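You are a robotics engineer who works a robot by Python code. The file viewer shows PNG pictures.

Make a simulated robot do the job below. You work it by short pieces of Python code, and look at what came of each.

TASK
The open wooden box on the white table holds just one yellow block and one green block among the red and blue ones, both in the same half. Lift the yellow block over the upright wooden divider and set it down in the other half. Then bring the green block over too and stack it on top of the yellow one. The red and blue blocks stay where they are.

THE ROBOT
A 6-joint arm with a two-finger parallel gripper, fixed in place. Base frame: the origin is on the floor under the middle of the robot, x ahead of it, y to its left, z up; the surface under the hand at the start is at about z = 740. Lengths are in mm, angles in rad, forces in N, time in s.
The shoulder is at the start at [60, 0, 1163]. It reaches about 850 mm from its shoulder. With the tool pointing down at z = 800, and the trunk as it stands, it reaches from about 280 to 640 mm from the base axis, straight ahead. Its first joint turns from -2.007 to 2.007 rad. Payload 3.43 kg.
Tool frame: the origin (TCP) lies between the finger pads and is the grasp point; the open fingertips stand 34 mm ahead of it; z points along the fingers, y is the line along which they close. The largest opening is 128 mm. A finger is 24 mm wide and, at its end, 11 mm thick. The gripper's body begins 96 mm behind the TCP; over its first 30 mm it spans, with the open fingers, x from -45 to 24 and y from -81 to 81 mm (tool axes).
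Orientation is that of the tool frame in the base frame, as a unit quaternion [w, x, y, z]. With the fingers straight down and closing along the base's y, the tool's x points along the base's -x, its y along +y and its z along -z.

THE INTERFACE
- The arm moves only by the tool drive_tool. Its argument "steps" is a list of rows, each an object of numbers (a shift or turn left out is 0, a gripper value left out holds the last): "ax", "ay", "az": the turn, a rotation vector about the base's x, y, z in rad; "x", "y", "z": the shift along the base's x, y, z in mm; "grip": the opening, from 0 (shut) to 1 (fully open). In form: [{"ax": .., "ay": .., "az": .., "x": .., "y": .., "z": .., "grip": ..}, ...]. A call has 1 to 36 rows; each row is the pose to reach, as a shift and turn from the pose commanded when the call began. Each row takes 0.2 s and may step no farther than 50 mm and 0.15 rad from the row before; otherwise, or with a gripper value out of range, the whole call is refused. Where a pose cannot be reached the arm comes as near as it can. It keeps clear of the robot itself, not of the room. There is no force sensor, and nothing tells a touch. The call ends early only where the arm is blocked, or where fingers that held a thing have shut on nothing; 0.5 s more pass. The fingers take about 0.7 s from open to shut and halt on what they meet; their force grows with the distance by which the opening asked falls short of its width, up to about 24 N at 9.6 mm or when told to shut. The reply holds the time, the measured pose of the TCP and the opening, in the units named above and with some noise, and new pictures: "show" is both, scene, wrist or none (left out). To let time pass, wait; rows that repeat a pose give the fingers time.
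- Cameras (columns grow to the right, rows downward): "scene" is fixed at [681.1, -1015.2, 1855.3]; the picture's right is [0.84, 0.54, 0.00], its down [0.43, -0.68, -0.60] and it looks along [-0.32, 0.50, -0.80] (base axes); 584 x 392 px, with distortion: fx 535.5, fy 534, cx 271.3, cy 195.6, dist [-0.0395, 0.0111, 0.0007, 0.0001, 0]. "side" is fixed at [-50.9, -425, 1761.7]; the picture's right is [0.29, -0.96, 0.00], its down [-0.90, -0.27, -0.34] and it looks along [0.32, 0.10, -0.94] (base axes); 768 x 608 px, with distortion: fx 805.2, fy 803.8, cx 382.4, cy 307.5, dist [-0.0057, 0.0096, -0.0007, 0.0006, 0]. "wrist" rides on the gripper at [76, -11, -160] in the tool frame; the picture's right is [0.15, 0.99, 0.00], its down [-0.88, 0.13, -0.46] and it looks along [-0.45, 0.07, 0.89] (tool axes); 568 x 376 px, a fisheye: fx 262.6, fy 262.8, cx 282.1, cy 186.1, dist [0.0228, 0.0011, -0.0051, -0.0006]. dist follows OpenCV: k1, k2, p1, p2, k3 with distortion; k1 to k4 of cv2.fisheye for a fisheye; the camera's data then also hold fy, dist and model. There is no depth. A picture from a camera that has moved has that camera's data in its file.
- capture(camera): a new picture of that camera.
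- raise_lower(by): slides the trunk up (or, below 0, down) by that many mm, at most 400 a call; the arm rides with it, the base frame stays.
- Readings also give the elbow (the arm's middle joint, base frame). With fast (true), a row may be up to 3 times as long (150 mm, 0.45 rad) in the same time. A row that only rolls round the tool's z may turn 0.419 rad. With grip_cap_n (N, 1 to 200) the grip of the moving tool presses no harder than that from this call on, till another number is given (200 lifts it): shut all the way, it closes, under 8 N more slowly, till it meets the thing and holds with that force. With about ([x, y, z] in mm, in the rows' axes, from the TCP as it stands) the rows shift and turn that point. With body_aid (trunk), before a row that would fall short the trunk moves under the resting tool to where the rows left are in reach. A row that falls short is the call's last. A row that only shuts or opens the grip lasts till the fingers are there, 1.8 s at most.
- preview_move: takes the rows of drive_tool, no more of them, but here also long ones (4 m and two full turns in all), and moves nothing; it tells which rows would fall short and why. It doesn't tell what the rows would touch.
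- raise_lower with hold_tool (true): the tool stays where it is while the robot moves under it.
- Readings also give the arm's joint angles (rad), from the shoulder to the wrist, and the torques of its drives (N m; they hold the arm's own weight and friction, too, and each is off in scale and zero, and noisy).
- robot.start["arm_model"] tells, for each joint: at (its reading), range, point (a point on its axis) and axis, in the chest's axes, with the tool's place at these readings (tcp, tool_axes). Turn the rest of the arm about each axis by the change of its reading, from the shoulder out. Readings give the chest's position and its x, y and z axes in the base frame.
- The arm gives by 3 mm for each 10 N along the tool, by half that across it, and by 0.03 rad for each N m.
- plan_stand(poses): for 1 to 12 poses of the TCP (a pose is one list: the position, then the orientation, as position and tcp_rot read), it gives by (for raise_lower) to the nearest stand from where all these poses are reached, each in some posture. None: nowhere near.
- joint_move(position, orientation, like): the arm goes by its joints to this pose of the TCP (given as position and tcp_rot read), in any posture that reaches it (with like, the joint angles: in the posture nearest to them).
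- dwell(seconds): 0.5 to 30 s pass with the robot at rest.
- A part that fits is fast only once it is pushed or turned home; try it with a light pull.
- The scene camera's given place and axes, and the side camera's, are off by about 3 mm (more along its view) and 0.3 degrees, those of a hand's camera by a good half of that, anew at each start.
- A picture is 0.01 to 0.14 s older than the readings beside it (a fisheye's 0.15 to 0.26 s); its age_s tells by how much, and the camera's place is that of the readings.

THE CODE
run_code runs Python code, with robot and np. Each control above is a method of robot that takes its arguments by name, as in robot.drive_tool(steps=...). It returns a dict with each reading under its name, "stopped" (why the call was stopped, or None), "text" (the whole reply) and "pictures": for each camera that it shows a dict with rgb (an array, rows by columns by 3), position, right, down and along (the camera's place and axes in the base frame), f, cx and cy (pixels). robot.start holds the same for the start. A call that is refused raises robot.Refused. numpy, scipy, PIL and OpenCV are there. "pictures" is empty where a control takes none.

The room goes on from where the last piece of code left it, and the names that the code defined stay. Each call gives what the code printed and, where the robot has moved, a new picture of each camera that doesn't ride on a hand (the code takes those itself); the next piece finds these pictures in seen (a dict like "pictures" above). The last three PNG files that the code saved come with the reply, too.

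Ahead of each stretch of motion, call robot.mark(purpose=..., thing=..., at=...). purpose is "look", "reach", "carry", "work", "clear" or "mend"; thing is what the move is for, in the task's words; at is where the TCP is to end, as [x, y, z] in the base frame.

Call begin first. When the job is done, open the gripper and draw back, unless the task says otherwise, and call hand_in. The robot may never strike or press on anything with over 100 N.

Request:
begin()

```text
The code runs in /workdir/runs/start0.
t: 0.0
position: [307.8, -390.6, 1087.5]
tcp_rot: [0.0, -0.001, 1.0, 0.0]
width: 127.8
joint angles: [1.005, 0.476, 0.0, 1.445, 0.0, 1.22, -1.005]
joint torques: [-0.19, -12.69, 0.04, -6.54, -0.04, 0.08, 0.03]
elbow: [149.6, -140.5, 1408.4]
trunk travel left (down, up): [-843.0, 147.0]
chest position: [-0.0, 0.8, 1162.4]
chest axes: [[1.0, 0.0004, 0.0], [-0.0004, 1.0, 0.0], [0.0, 0.0, 1.0]]
at 0 s; pictures: scene, side
```

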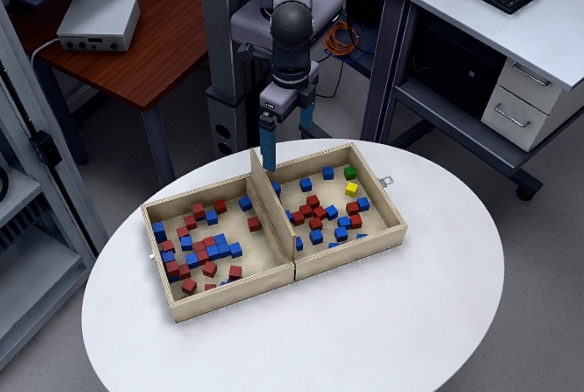

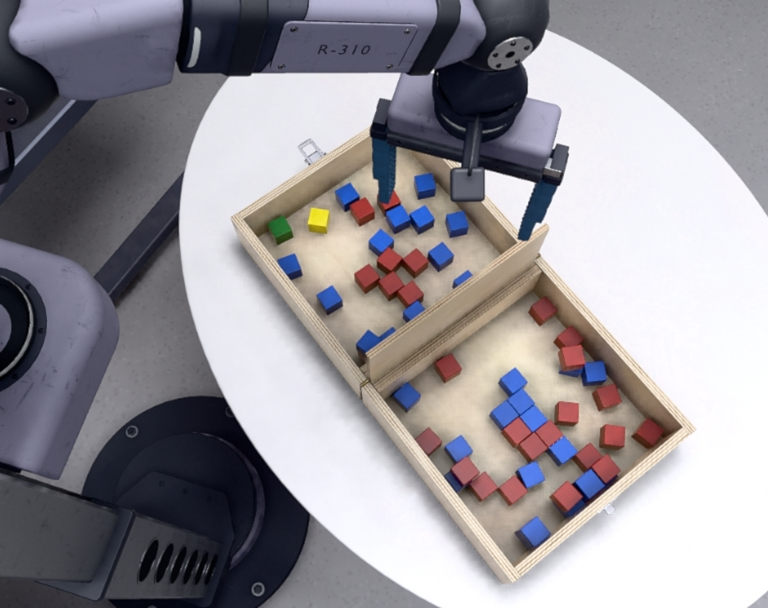

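```python
import cv2, pickle
from PIL import Image
print(robot.start.keys())
print(robot.start['arm_model'])
P={}
for c in ['scene','side','wrist']:
    r=robot.capture(camera=c)
    p=r['pictures'][c]; P[c]=p
    print(c,{k:v for k,v in p.items() if k!='rgb'})
def save(p,name,box=None,s=3):
    im=Image.fromarray(p['rgb'] if isinstance(p,dict) else p)
    if box: im=im.crop(box)
    im=im.resize((int(im.width*s),int(im.height*s)),Image.BICUBIC); im.save(name)
save(P['scene'],'a.png',(130,120,420,330),5)
save(P['side'],'b.png',(220,120,560,420),4)
save(P['wrist'],'c.png',None,2.5)
```

```text
dict_keys(['stopped', 'text', 't', 'position', 'tcp_rot', 'width', 'joint angles', 'joint torques', 'elbow', 'trunk travel left (down, up)', 'chest position', 'chest axes', 'pictures', 'arm_model'])
{'at': [1.00531, 0.47717, 0.0, 1.44496, 0.0, 1.21946, -1.00566], 'range': [[-1.95477, 1.95477], [-0.31416, 2.70526], [0.0, 0.0], [0.03491, 2.56563], [-2.86234, 2.86234], [-2.00713, 2.00713], [-3.00197, 3.00197]], 'point': [[60.0, 0.0, -100.0], [60.0, 0.0, 0.0], [81.9, -34.6, 79.1], [149.8, -141.4, 247.7], [205.0, -228.5, 247.2], [308.6, -391.8, 176.3], [308.6, -391.8, 106.3]], 'axis': [[0.0, 0.0, -1.0], [0.8443, 0.5358, 0.0], [0.0, 0.0, 0.0], [0.8443, 0.5358, 0.0], [0.5031, -0.7927, -0.3442], [0.8443, 0.5358, 0.0], [0.0, -0.0001, -1.0]], 'slides': [False, False, False, False, False, False, False], 'tcp': [308.6, -391.8, -74.7], 'tool_axes': [[-1.0, -0.0004, 0.0], [-0.0004, 1.0, -0.0001], [0.0, -0.0001, -1.0]]}
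scene {'position': array([  681.1, -1015.2,  1855.3]), 'right': array([0.8413, 0.5405, 0.    ]), 'down': array([ 0.4341, -0.6757, -0.5957]), 'along': array([-0.322 ,  0.5012, -0.8032]), 'f': 535.5, 'cx': 271.3, 'cy': 195.6, 'fy': 534.0, 'dist': array([-0.0395,  0.0111,  0.0007,  0.0001,  0.    ]), 'model': 'radial', 'age_s': 0.089}
side {'position': array([ -50.9, -425. , 1761.7]), 'right': array([ 0.2861, -0.9582,  0.    ]), 'down': array([-0.9017, -0.2692, -0.3382]), 'along': array([ 0.3241,  0.0968, -0.9411]), 'f': 805.2, 'cx': 382.4, 'cy': 307.5, 'fy': 803.8, 'dist': array([-0.0057,  0.0096, -0.0007,  0.0006,  0.    ]), 'model': 'radial', 'age_s': 0.085}
wrist {'position': array([ 232.8, -402.6, 1247.2]), 'right': array([-1.462e-01,  9.892e-01,  4.000e-04]), 'down': array([0.8804, 0.1299, 0.4561]), 'along': array([ 0.4511,  0.067 , -0.8899]), 'f': 262.6, 'cx': 282.1, 'cy': 186.1, 'fy': 262.8, 'dist': array([ 0.0228,  0.0011, -0.0051, -0.0006]), 'model': 'fisheye', 'age_s': 0.229}
at 0 s; pictures: a.png, b.png, c.png
```

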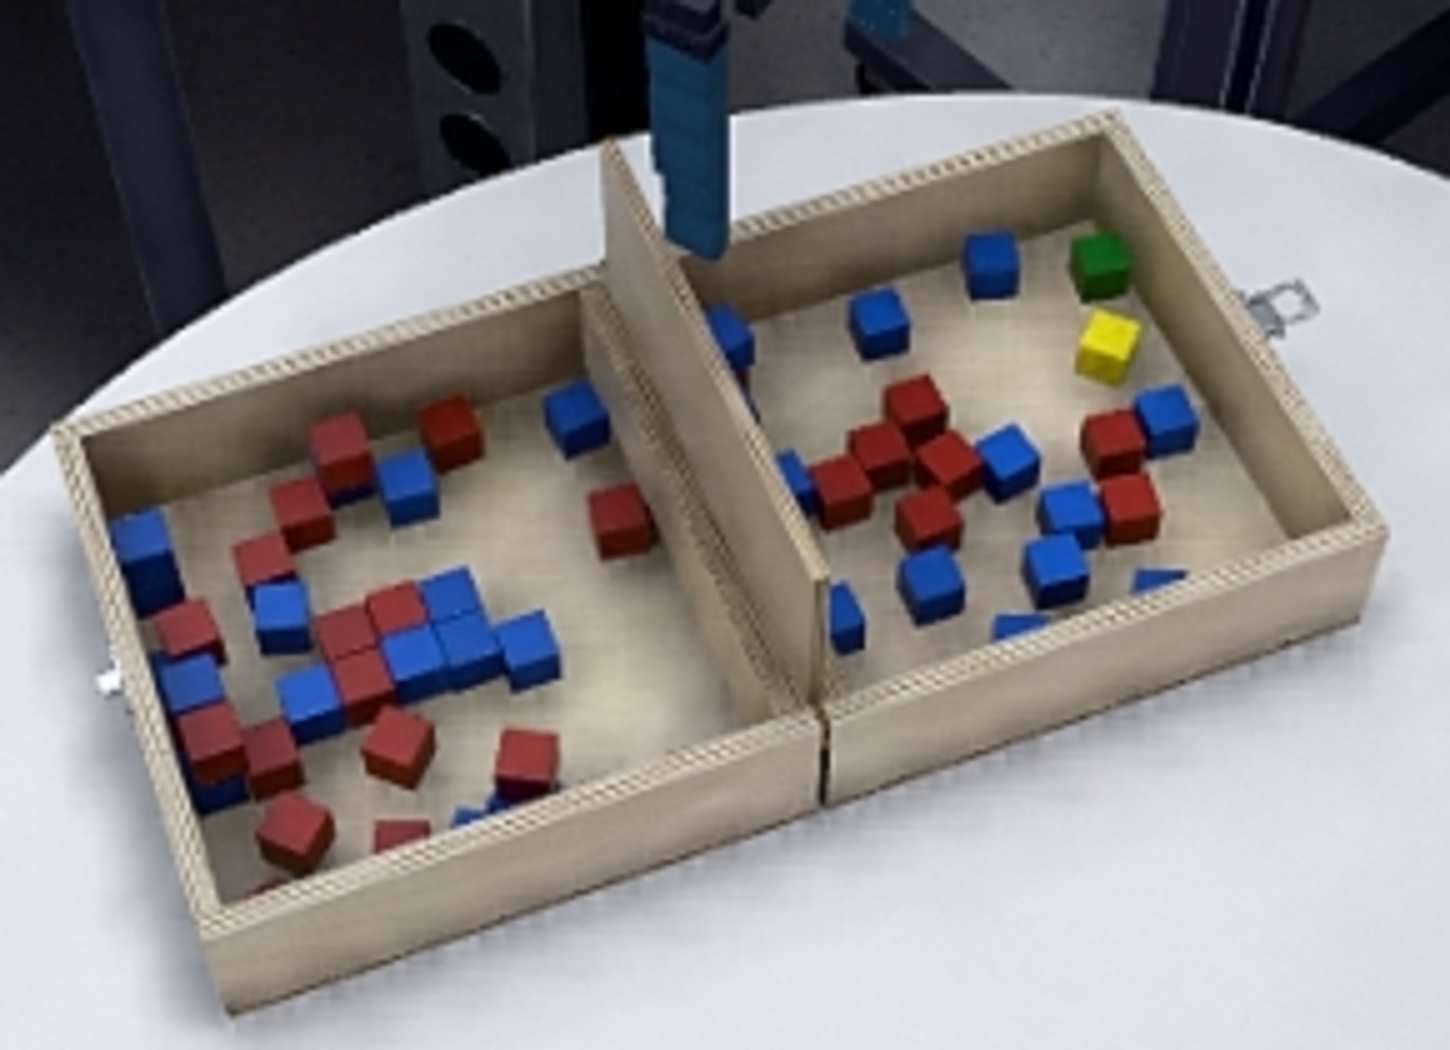

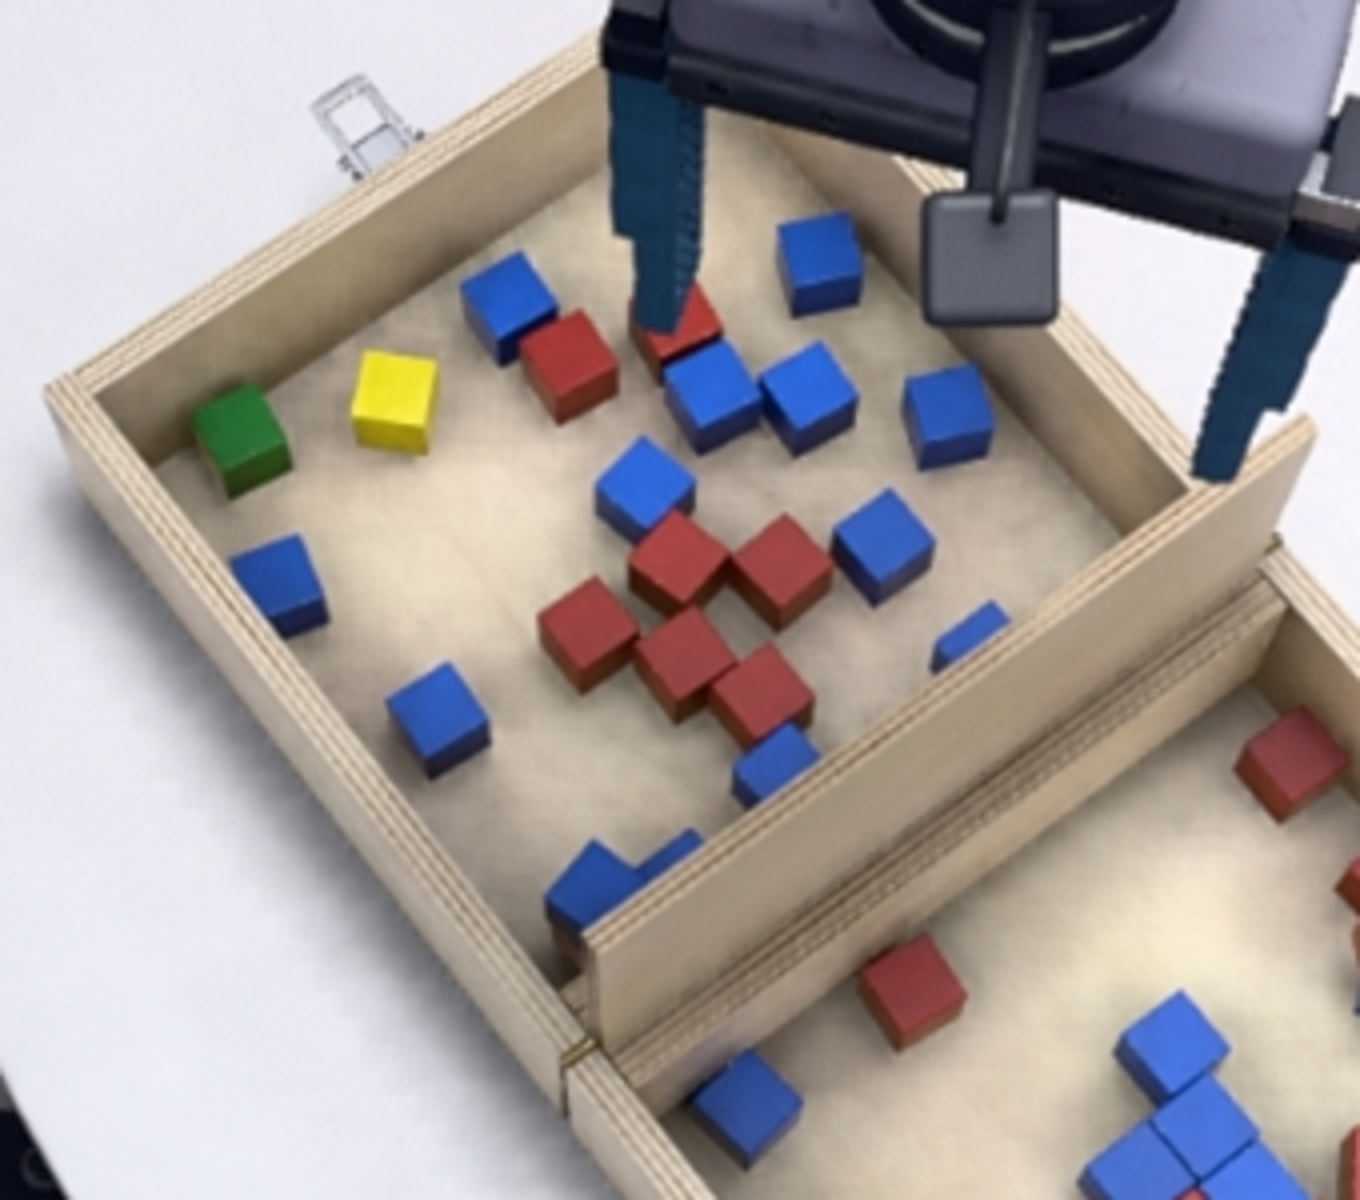

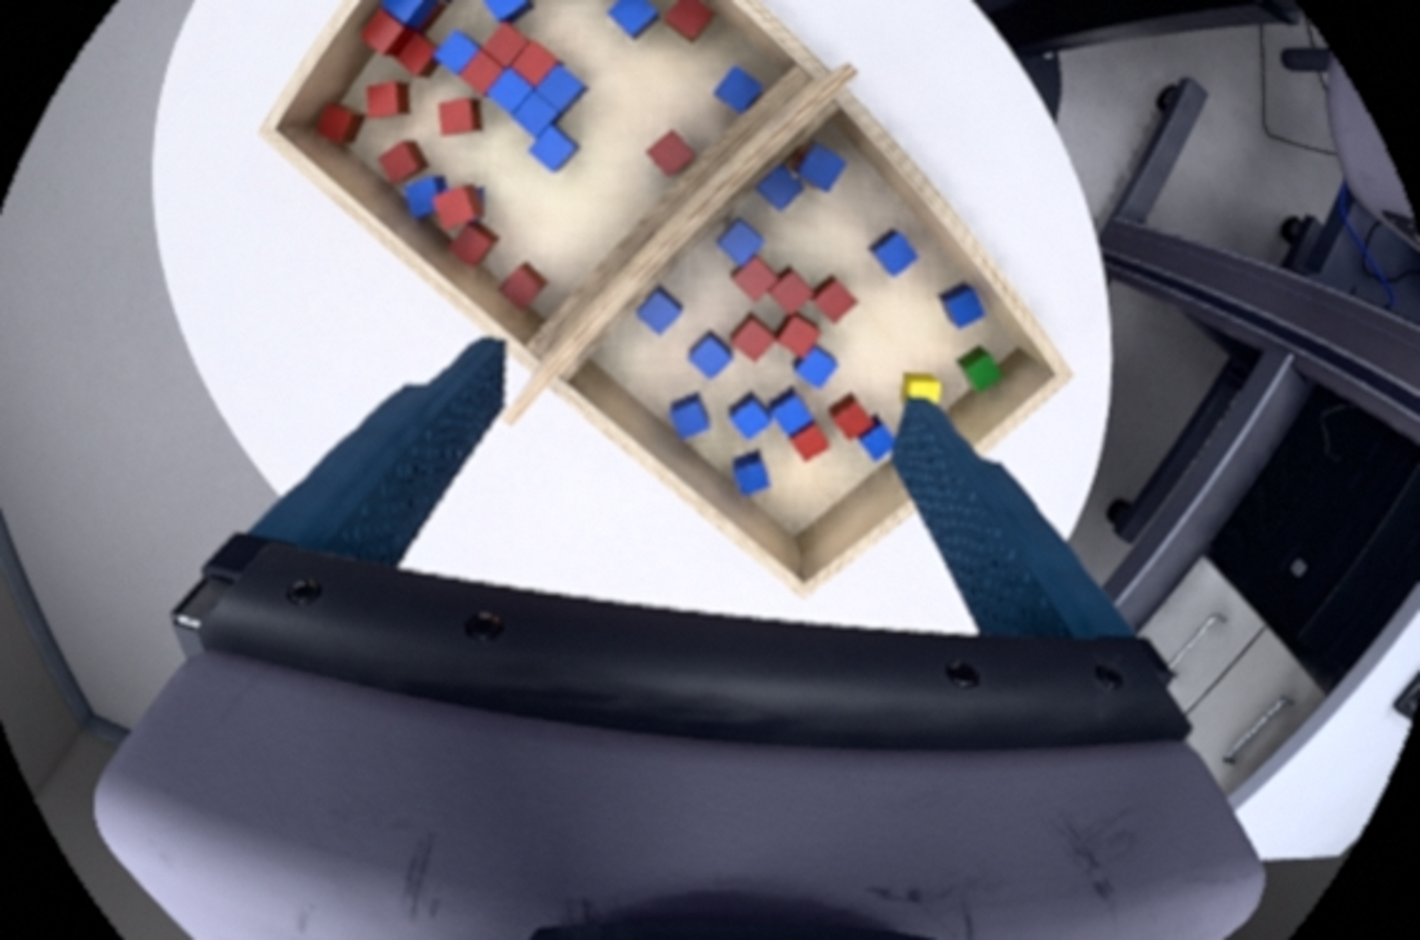

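```python
from scipy.optimize import least_squares
from scipy.spatial.transform import Rotation as Rot
def KD(p): return np.array([[p['f'],0,p['cx']],[0,p['fy'],p['cy']],[0,0,1.]]), np.array(p['dist'],float)
def Rm(p): return np.array([p['right'],p['down'],p['along']],float)
def proj(p,X):
    X=np.atleast_2d(np.array(X,float)); K,D=KD(p)
    Xc=((X-p['position'])@Rm(p).T).reshape(-1,1,3)
    if p['model']=='fisheye': uv,_=cv2.fisheye.projectPoints(Xc,np.zeros(3),np.zeros(3),K,D)
    else: uv,_=cv2.projectPoints(Xc,np.zeros(3),np.zeros(3),K,D)
    return uv.reshape(-1,2)
def ray(p,uv):
    K,D=KD(p); uv=np.array(uv,float).reshape(-1,1,2)
    n=cv2.fisheye.undistortPoints(uv,K,D) if p['model']=='fisheye' else cv2.undistortPoints(uv,K,D)
    n=np.c_[n.reshape(-1,2),np.ones(len(n))]@Rm(p)
    return n/np.linalg.norm(n,axis=1,keepdims=True)
def onz(p,uv,z):
    d=ray(p,uv); return p['position']+d*((z-p['position'][2])/d[:,2:3])
def tri(obs):
    A=np.zeros((3,3));b=np.zeros(3)
    for p,uv in obs:
        d=ray(p,uv)[0];M=np.eye(3)-np.outer(d,d);A+=M;b+=M@p['position']
    X=np.linalg.solve(A,b)
    return X,[np.round(proj(p,X)[0]-uv,1) for p,uv in obs]
def avg(c,n=6):
    ps=[robot.capture(camera=c)['pictures'][c] for _ in range(n)]
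    p=dict(ps[-1]); p['rgb']=np.mean([q['rgb'] for q in ps],0).round().astype(np.uint8)
    for k in ['position','right','down','along']: p[k]=np.mean([q[k] for q in ps],0)
    return p
sa=lambda x,y:np.array([130+(x+.5)/5-.5,120+(y+.5)/5-.5])
sb=lambda x,y:np.array([220+(x+.5)/4-.5,120+(y+.5)/4-.5])
sc=lambda x,y:np.array([(x+.5)/2.5-.5,(y+.5)/2.5-.5])
np.set_printoptions(precision=2,suppress=True)
pts={'corner near green':((1112,110),(47,387),(1071,374)),
'div top near':((611,139),(590,938),(853,68)),
'div top far':((823,577),(1308,420),(510,420)),
'corner far':((1388,528),None,(805,596)),
'yellow top':((1110,334),(396,386),None),
'green top':((1101,252),(238,421),(982,371)),
'hinge far':((820,713),(1272,545),None),
'blue top':((879,309),(437,706),(895,252)),
'red top':((618,508),(914,982),(670,152)),
'blue2 top':((527,637),(1173,1040),(551,147)),
}
for k,(a,b,c) in pts.items():
    o=[]
    if a:o.append((P['scene'],sa(*a)))
    if b:o.append((P['side'],sb(*b)))
    if c:o.append((P['wrist'],sc(*c)))
    print(k,*tri(o))
for c in P: P[c]=avg(c)
save(P['scene'],'a.png',(320,135,390,215),14)
save(P['side'],'b.png',(225,175,375,290),9)
save(P['wrist'],'c.png',(330,100,440,200),10)
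```

```text
corner near green [340.92 -97.99 805.66] [array([-1.4,  0.3]), array([-2. ,  1.5]), array([-0.4,  2.8])]
div top near [ 183.4  -336.64  914.47] [array([-2.6, -0.3]), array([-0.8,  0.3]), array([0.9, 5. ])]
div top far [ 394.77 -490.36  911.06] [array([-2.3,  0.7]), array([-1.1,  0.1]), array([1.3, 3. ])]
corner far [ 574.24 -262.08  801.67] [array([-1.2,  1.1]), array([1.2, 1.2])]
yellow top [ 399.24 -197.28  759.92] [array([-0.9,  0.5]), array([-1. , -1.5])]
green top [ 367.24 -149.37  756.27] [array([-1.5,  0.5]), array([-1.7,  2. ]), array([0.1, 3.2])]
hinge far [ 402.72 -495.59  812.19] [array([-1.3,  0.6]), array([-1.4, -2. ])]
blue top [ 287.03 -248.23  758.79] [array([-2.2,  0.3]), array([-1.2,  1.5]), array([0.7, 3.8])]
red top [ 241.59 -425.16  760.24] [array([-2.6, -0.1]), array([-0.6,  0.5]), array([1. , 3.5])]
blue2 top [ 246.66 -510.29  761.78] [array([-2.7, -0.3]), array([0.1, 0.3]), array([1.5, 3.4])]
at 0 s; pictures: a.png, b.png, c.png
```

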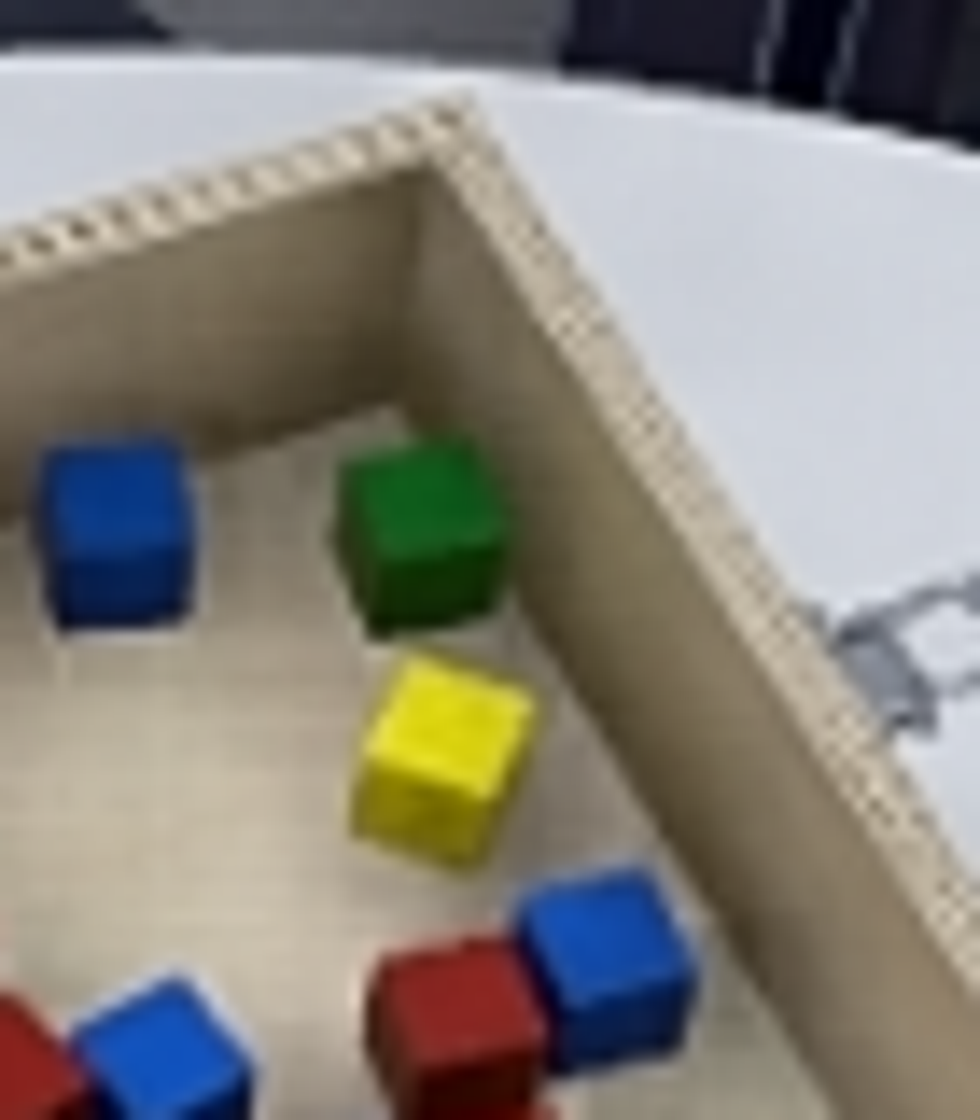

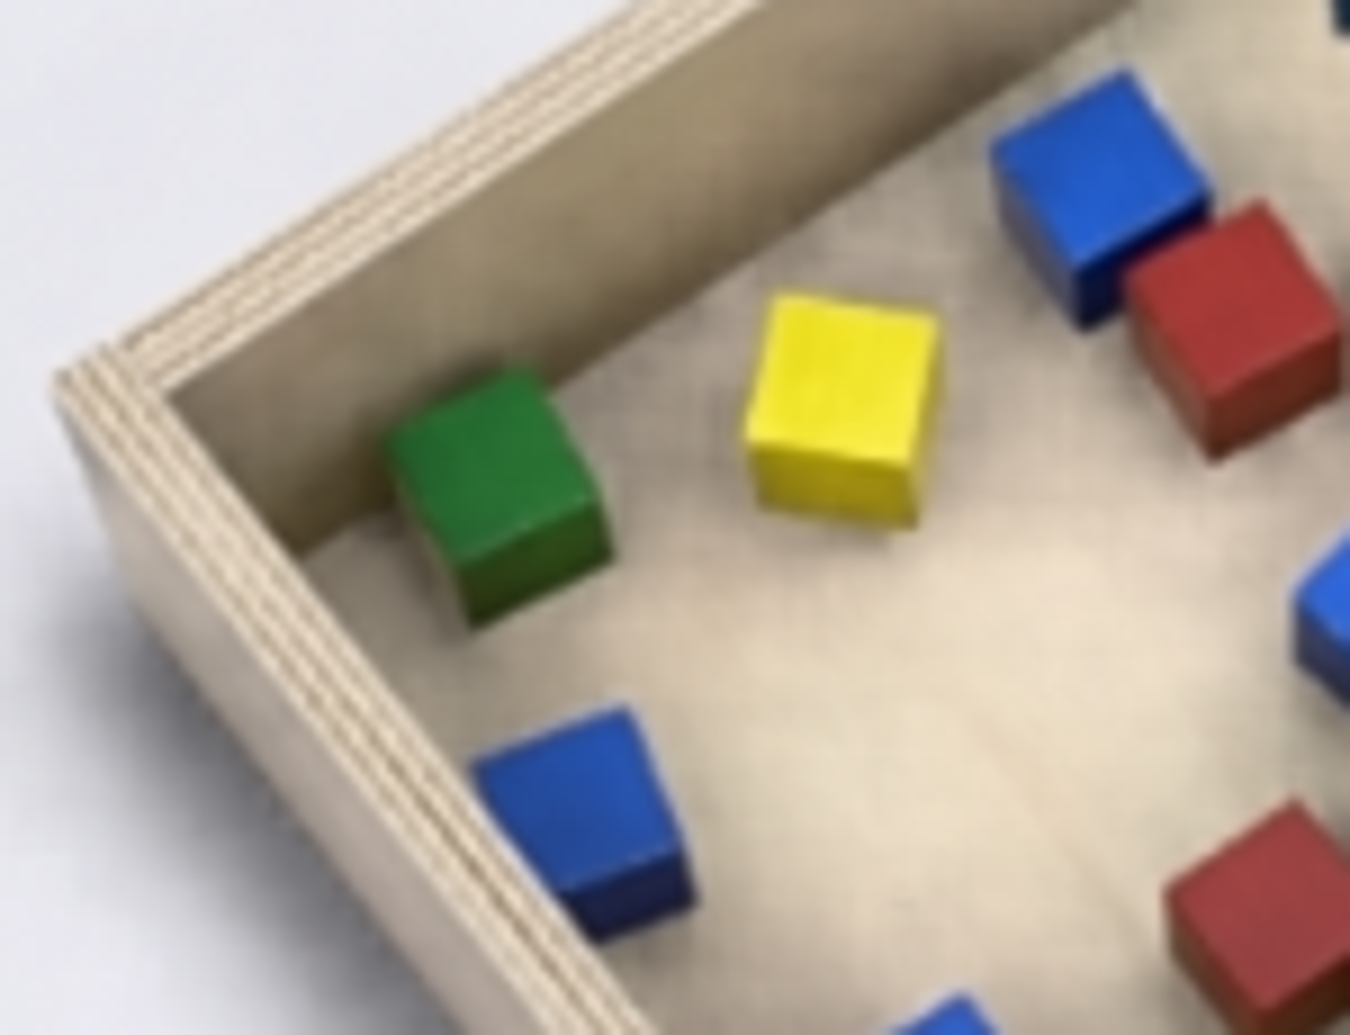

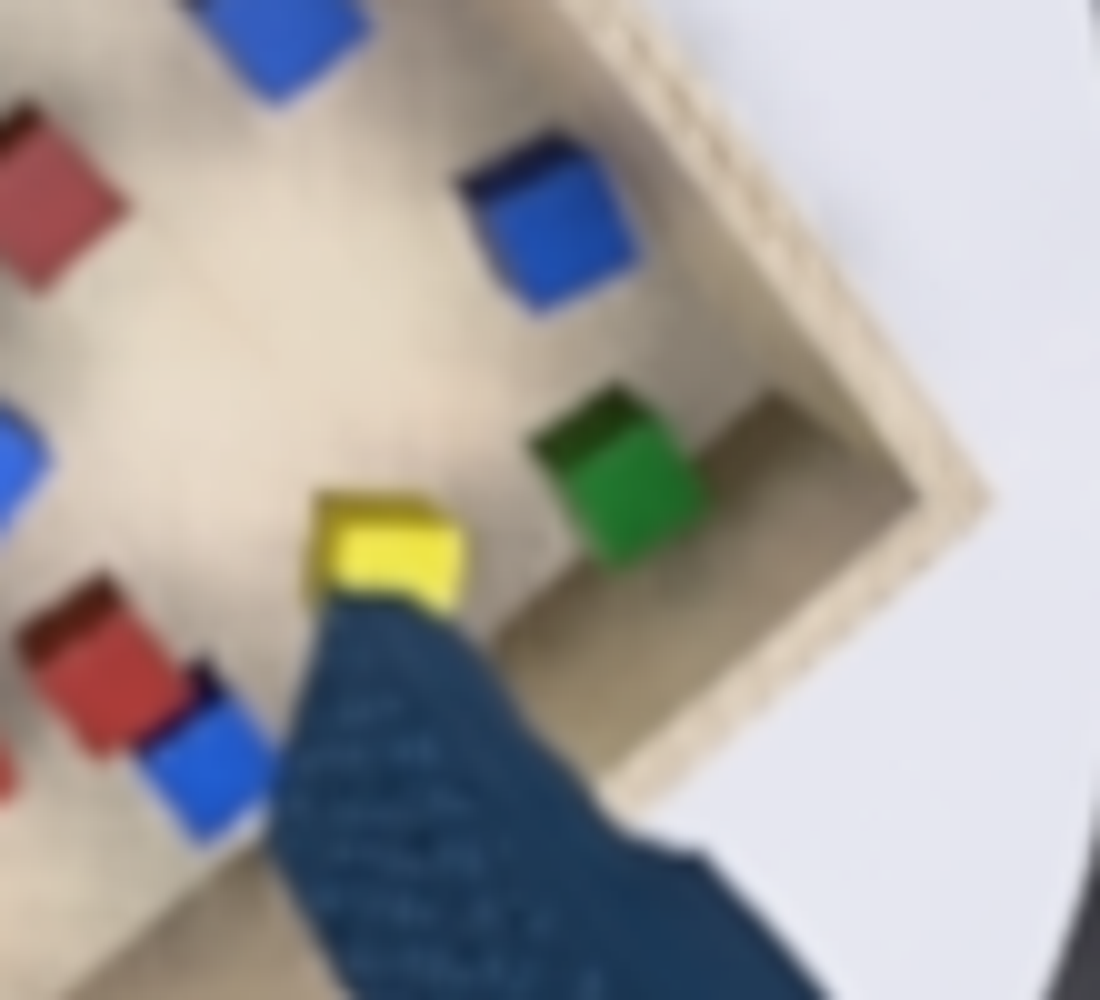

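```python
def rect(p,z,x0,x1,y0,y1,s=3,grid=20):
    # image: right = +x, up = +y
    xs=np.arange(x0,x1,1/s); ys=np.arange(y1,y0,-1/s)
    XX,YY=np.meshgrid(xs,ys)
    uv=proj(p,np.c_[XX.ravel(),YY.ravel(),np.full(XX.size,z)]).astype(np.float32)
    im=cv2.remap(p['rgb'],uv[:,0].reshape(XX.shape),uv[:,1].reshape(XX.shape),cv2.INTER_CUBIC)
    ov=im.copy()
    for x in range(int(np.ceil(x0/grid)*grid),int(x1),grid):
        cv2.line(ov,(int((x-x0)*s),0),(int((x-x0)*s),im.shape[0]),(0,0,0),1)
    for y in range(int(np.ceil(y0/grid)*grid),int(y1),grid):
        cv2.line(ov,(0,int((y1-y)*s)),(im.shape[1],int((y1-y)*s)),(0,0,0),1)
    im=cv2.addWeighted(im,.75,ov,.25,0)
    for x in range(int(np.ceil(x0/grid)*grid),int(x1),grid): cv2.putText(im,str(x),(int((x-x0)*s)+2,12),0,.4,(0,0,0),1)
    for y in range(int(np.ceil(y0/grid)*grid),int(y1),grid): cv2.putText(im,str(y),(2,int((y1-y)*s)-2),0,.4,(0,0,0),1)
    return im
save(rect(P['side'],762,0,600,-740,-80,2,50),'a.png',None,1)
save(P['side'],'b.png',(350,220,710,600),3.5)
save(P['wrist'],'c.png',(90,0,450,250),4)
```

```text
at 0 s; pictures: a.png, b.png, c.png
```

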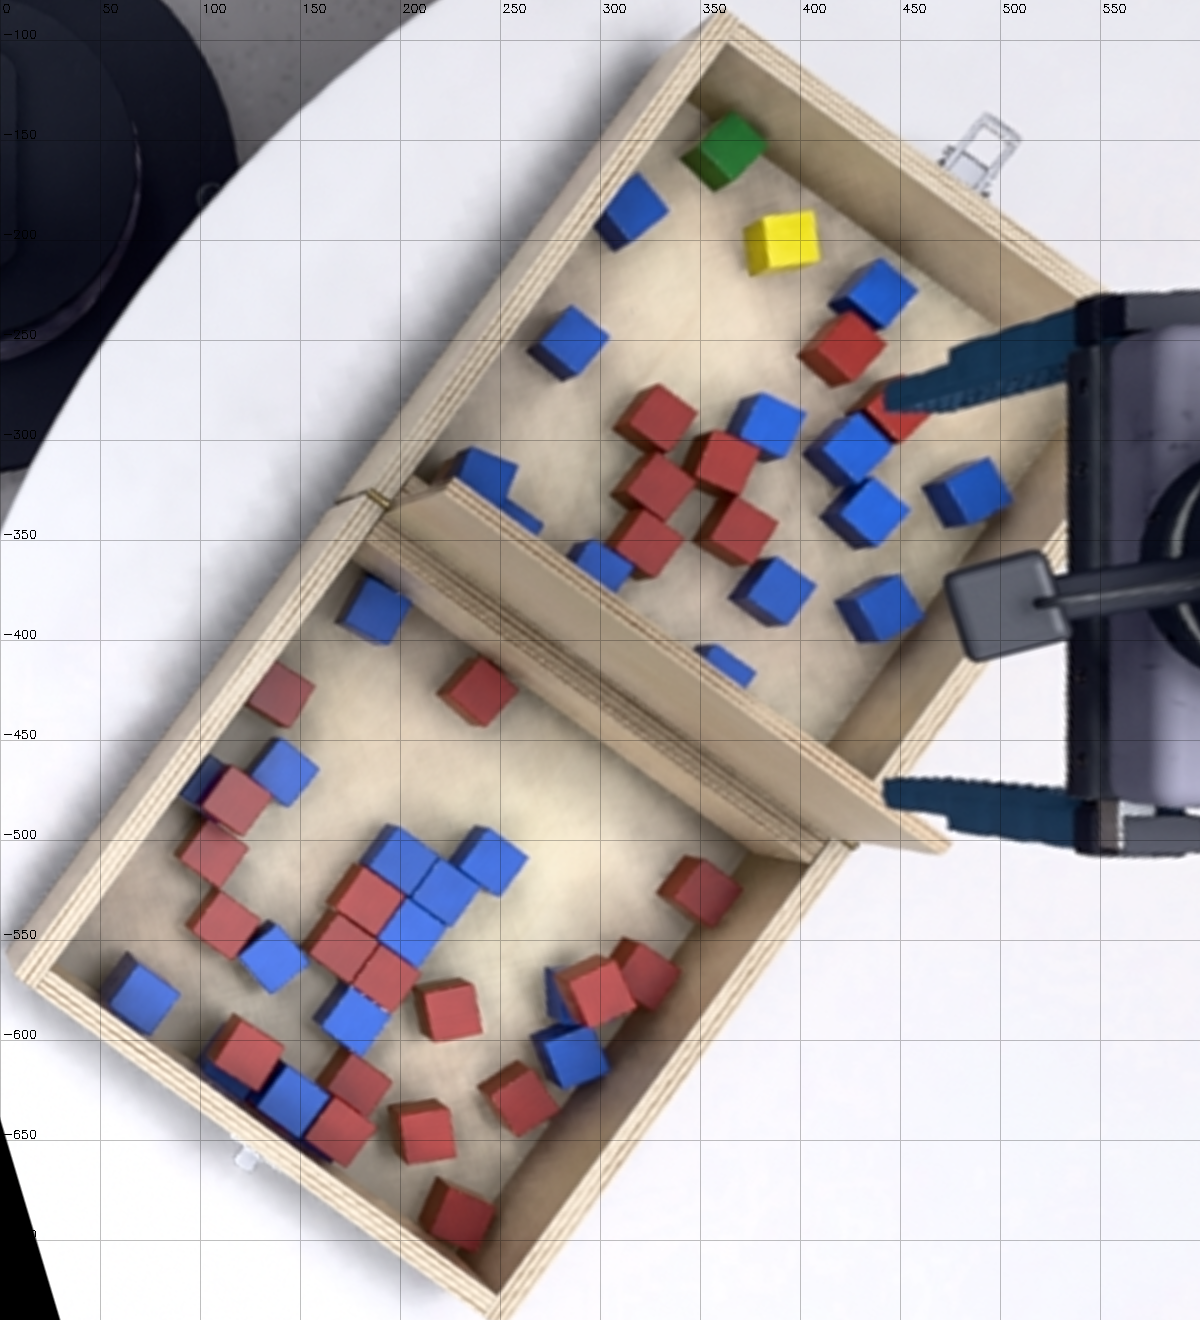

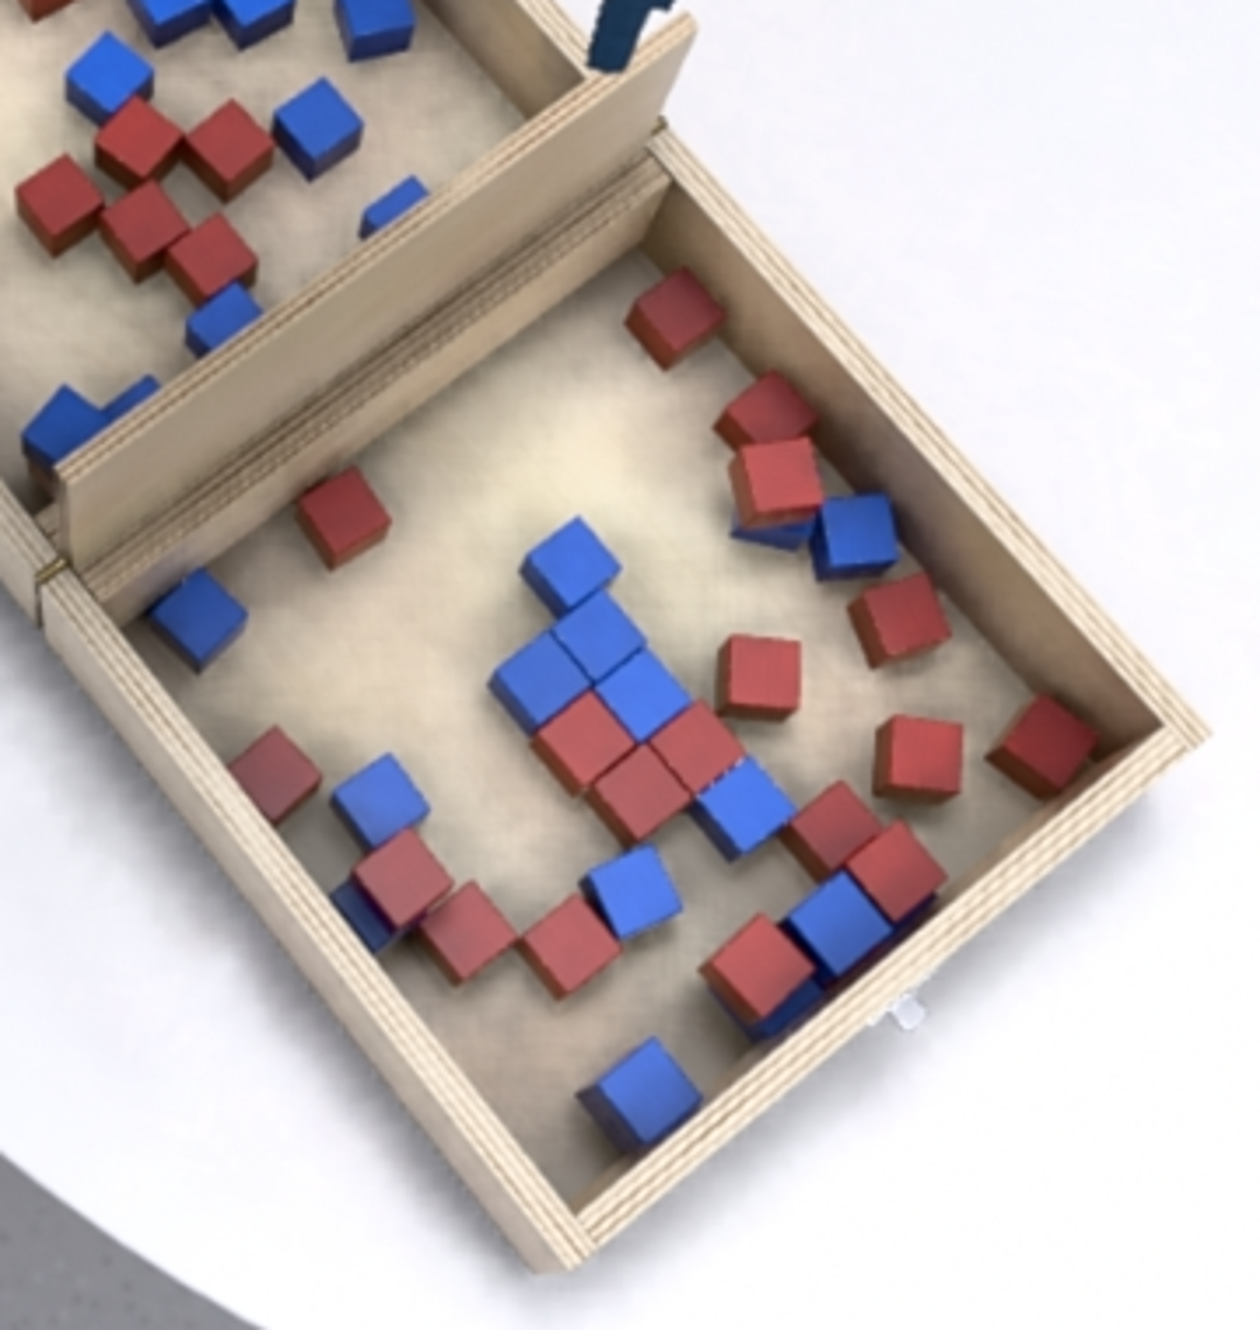

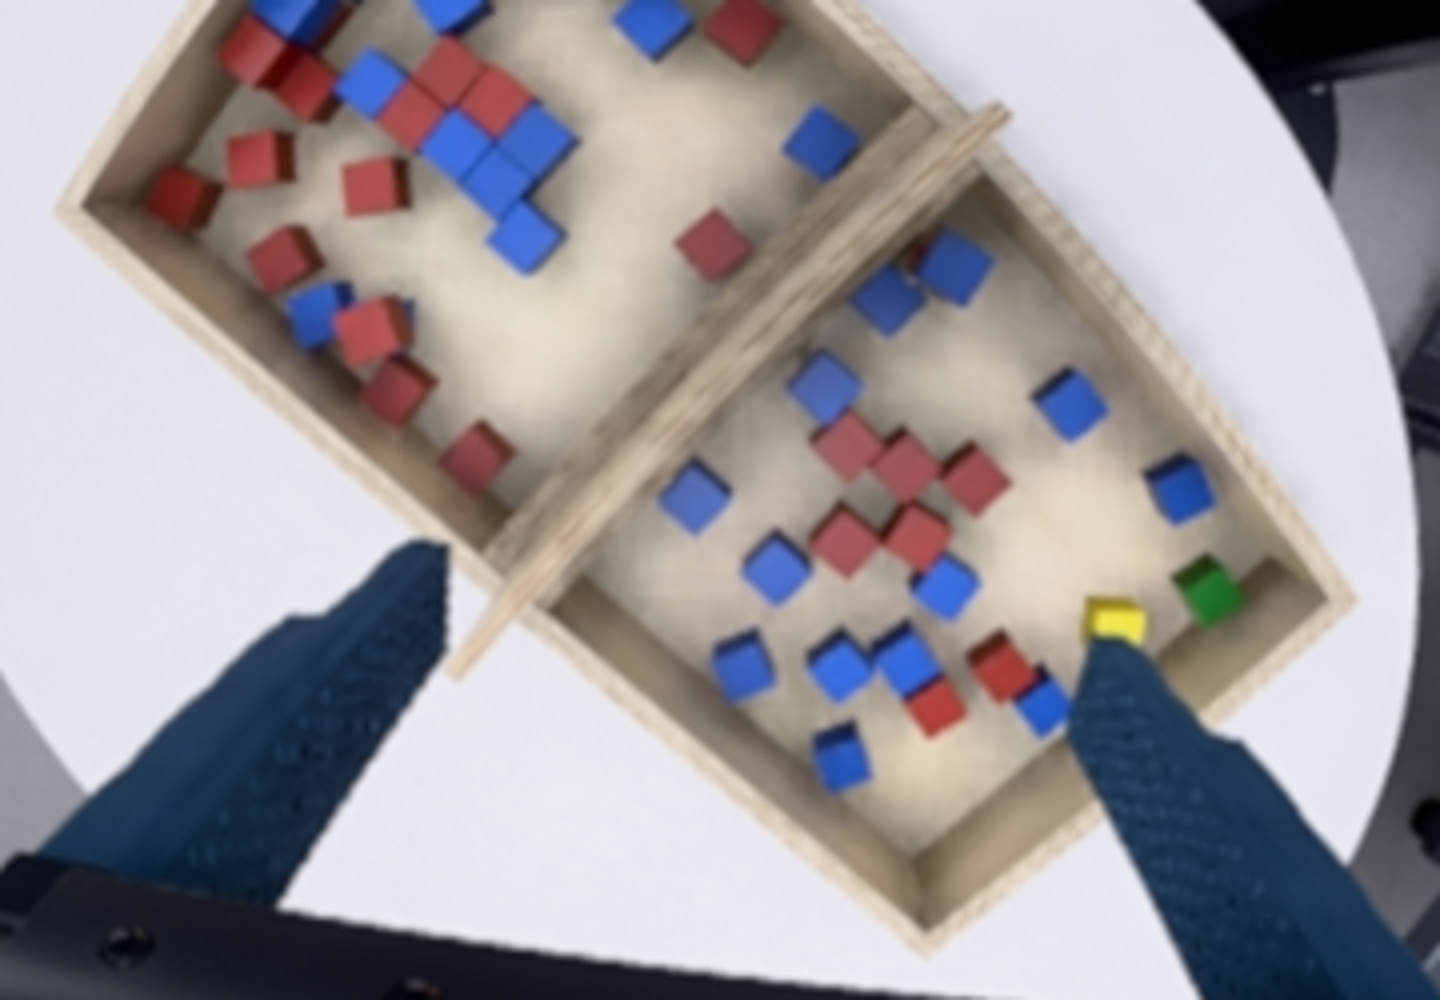

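```python
save(P['side'],'a.png',(355,60,585,260),6)
save(P['scene'],'b.png',(235,20,345,190),7)
save(P['scene'],'c.png',(130,120,420,330),5)
r=robot.capture(camera='side'); print(r['text'])
```

```text
taken
at 0 s; pictures: a.png, b.png, c.png
```

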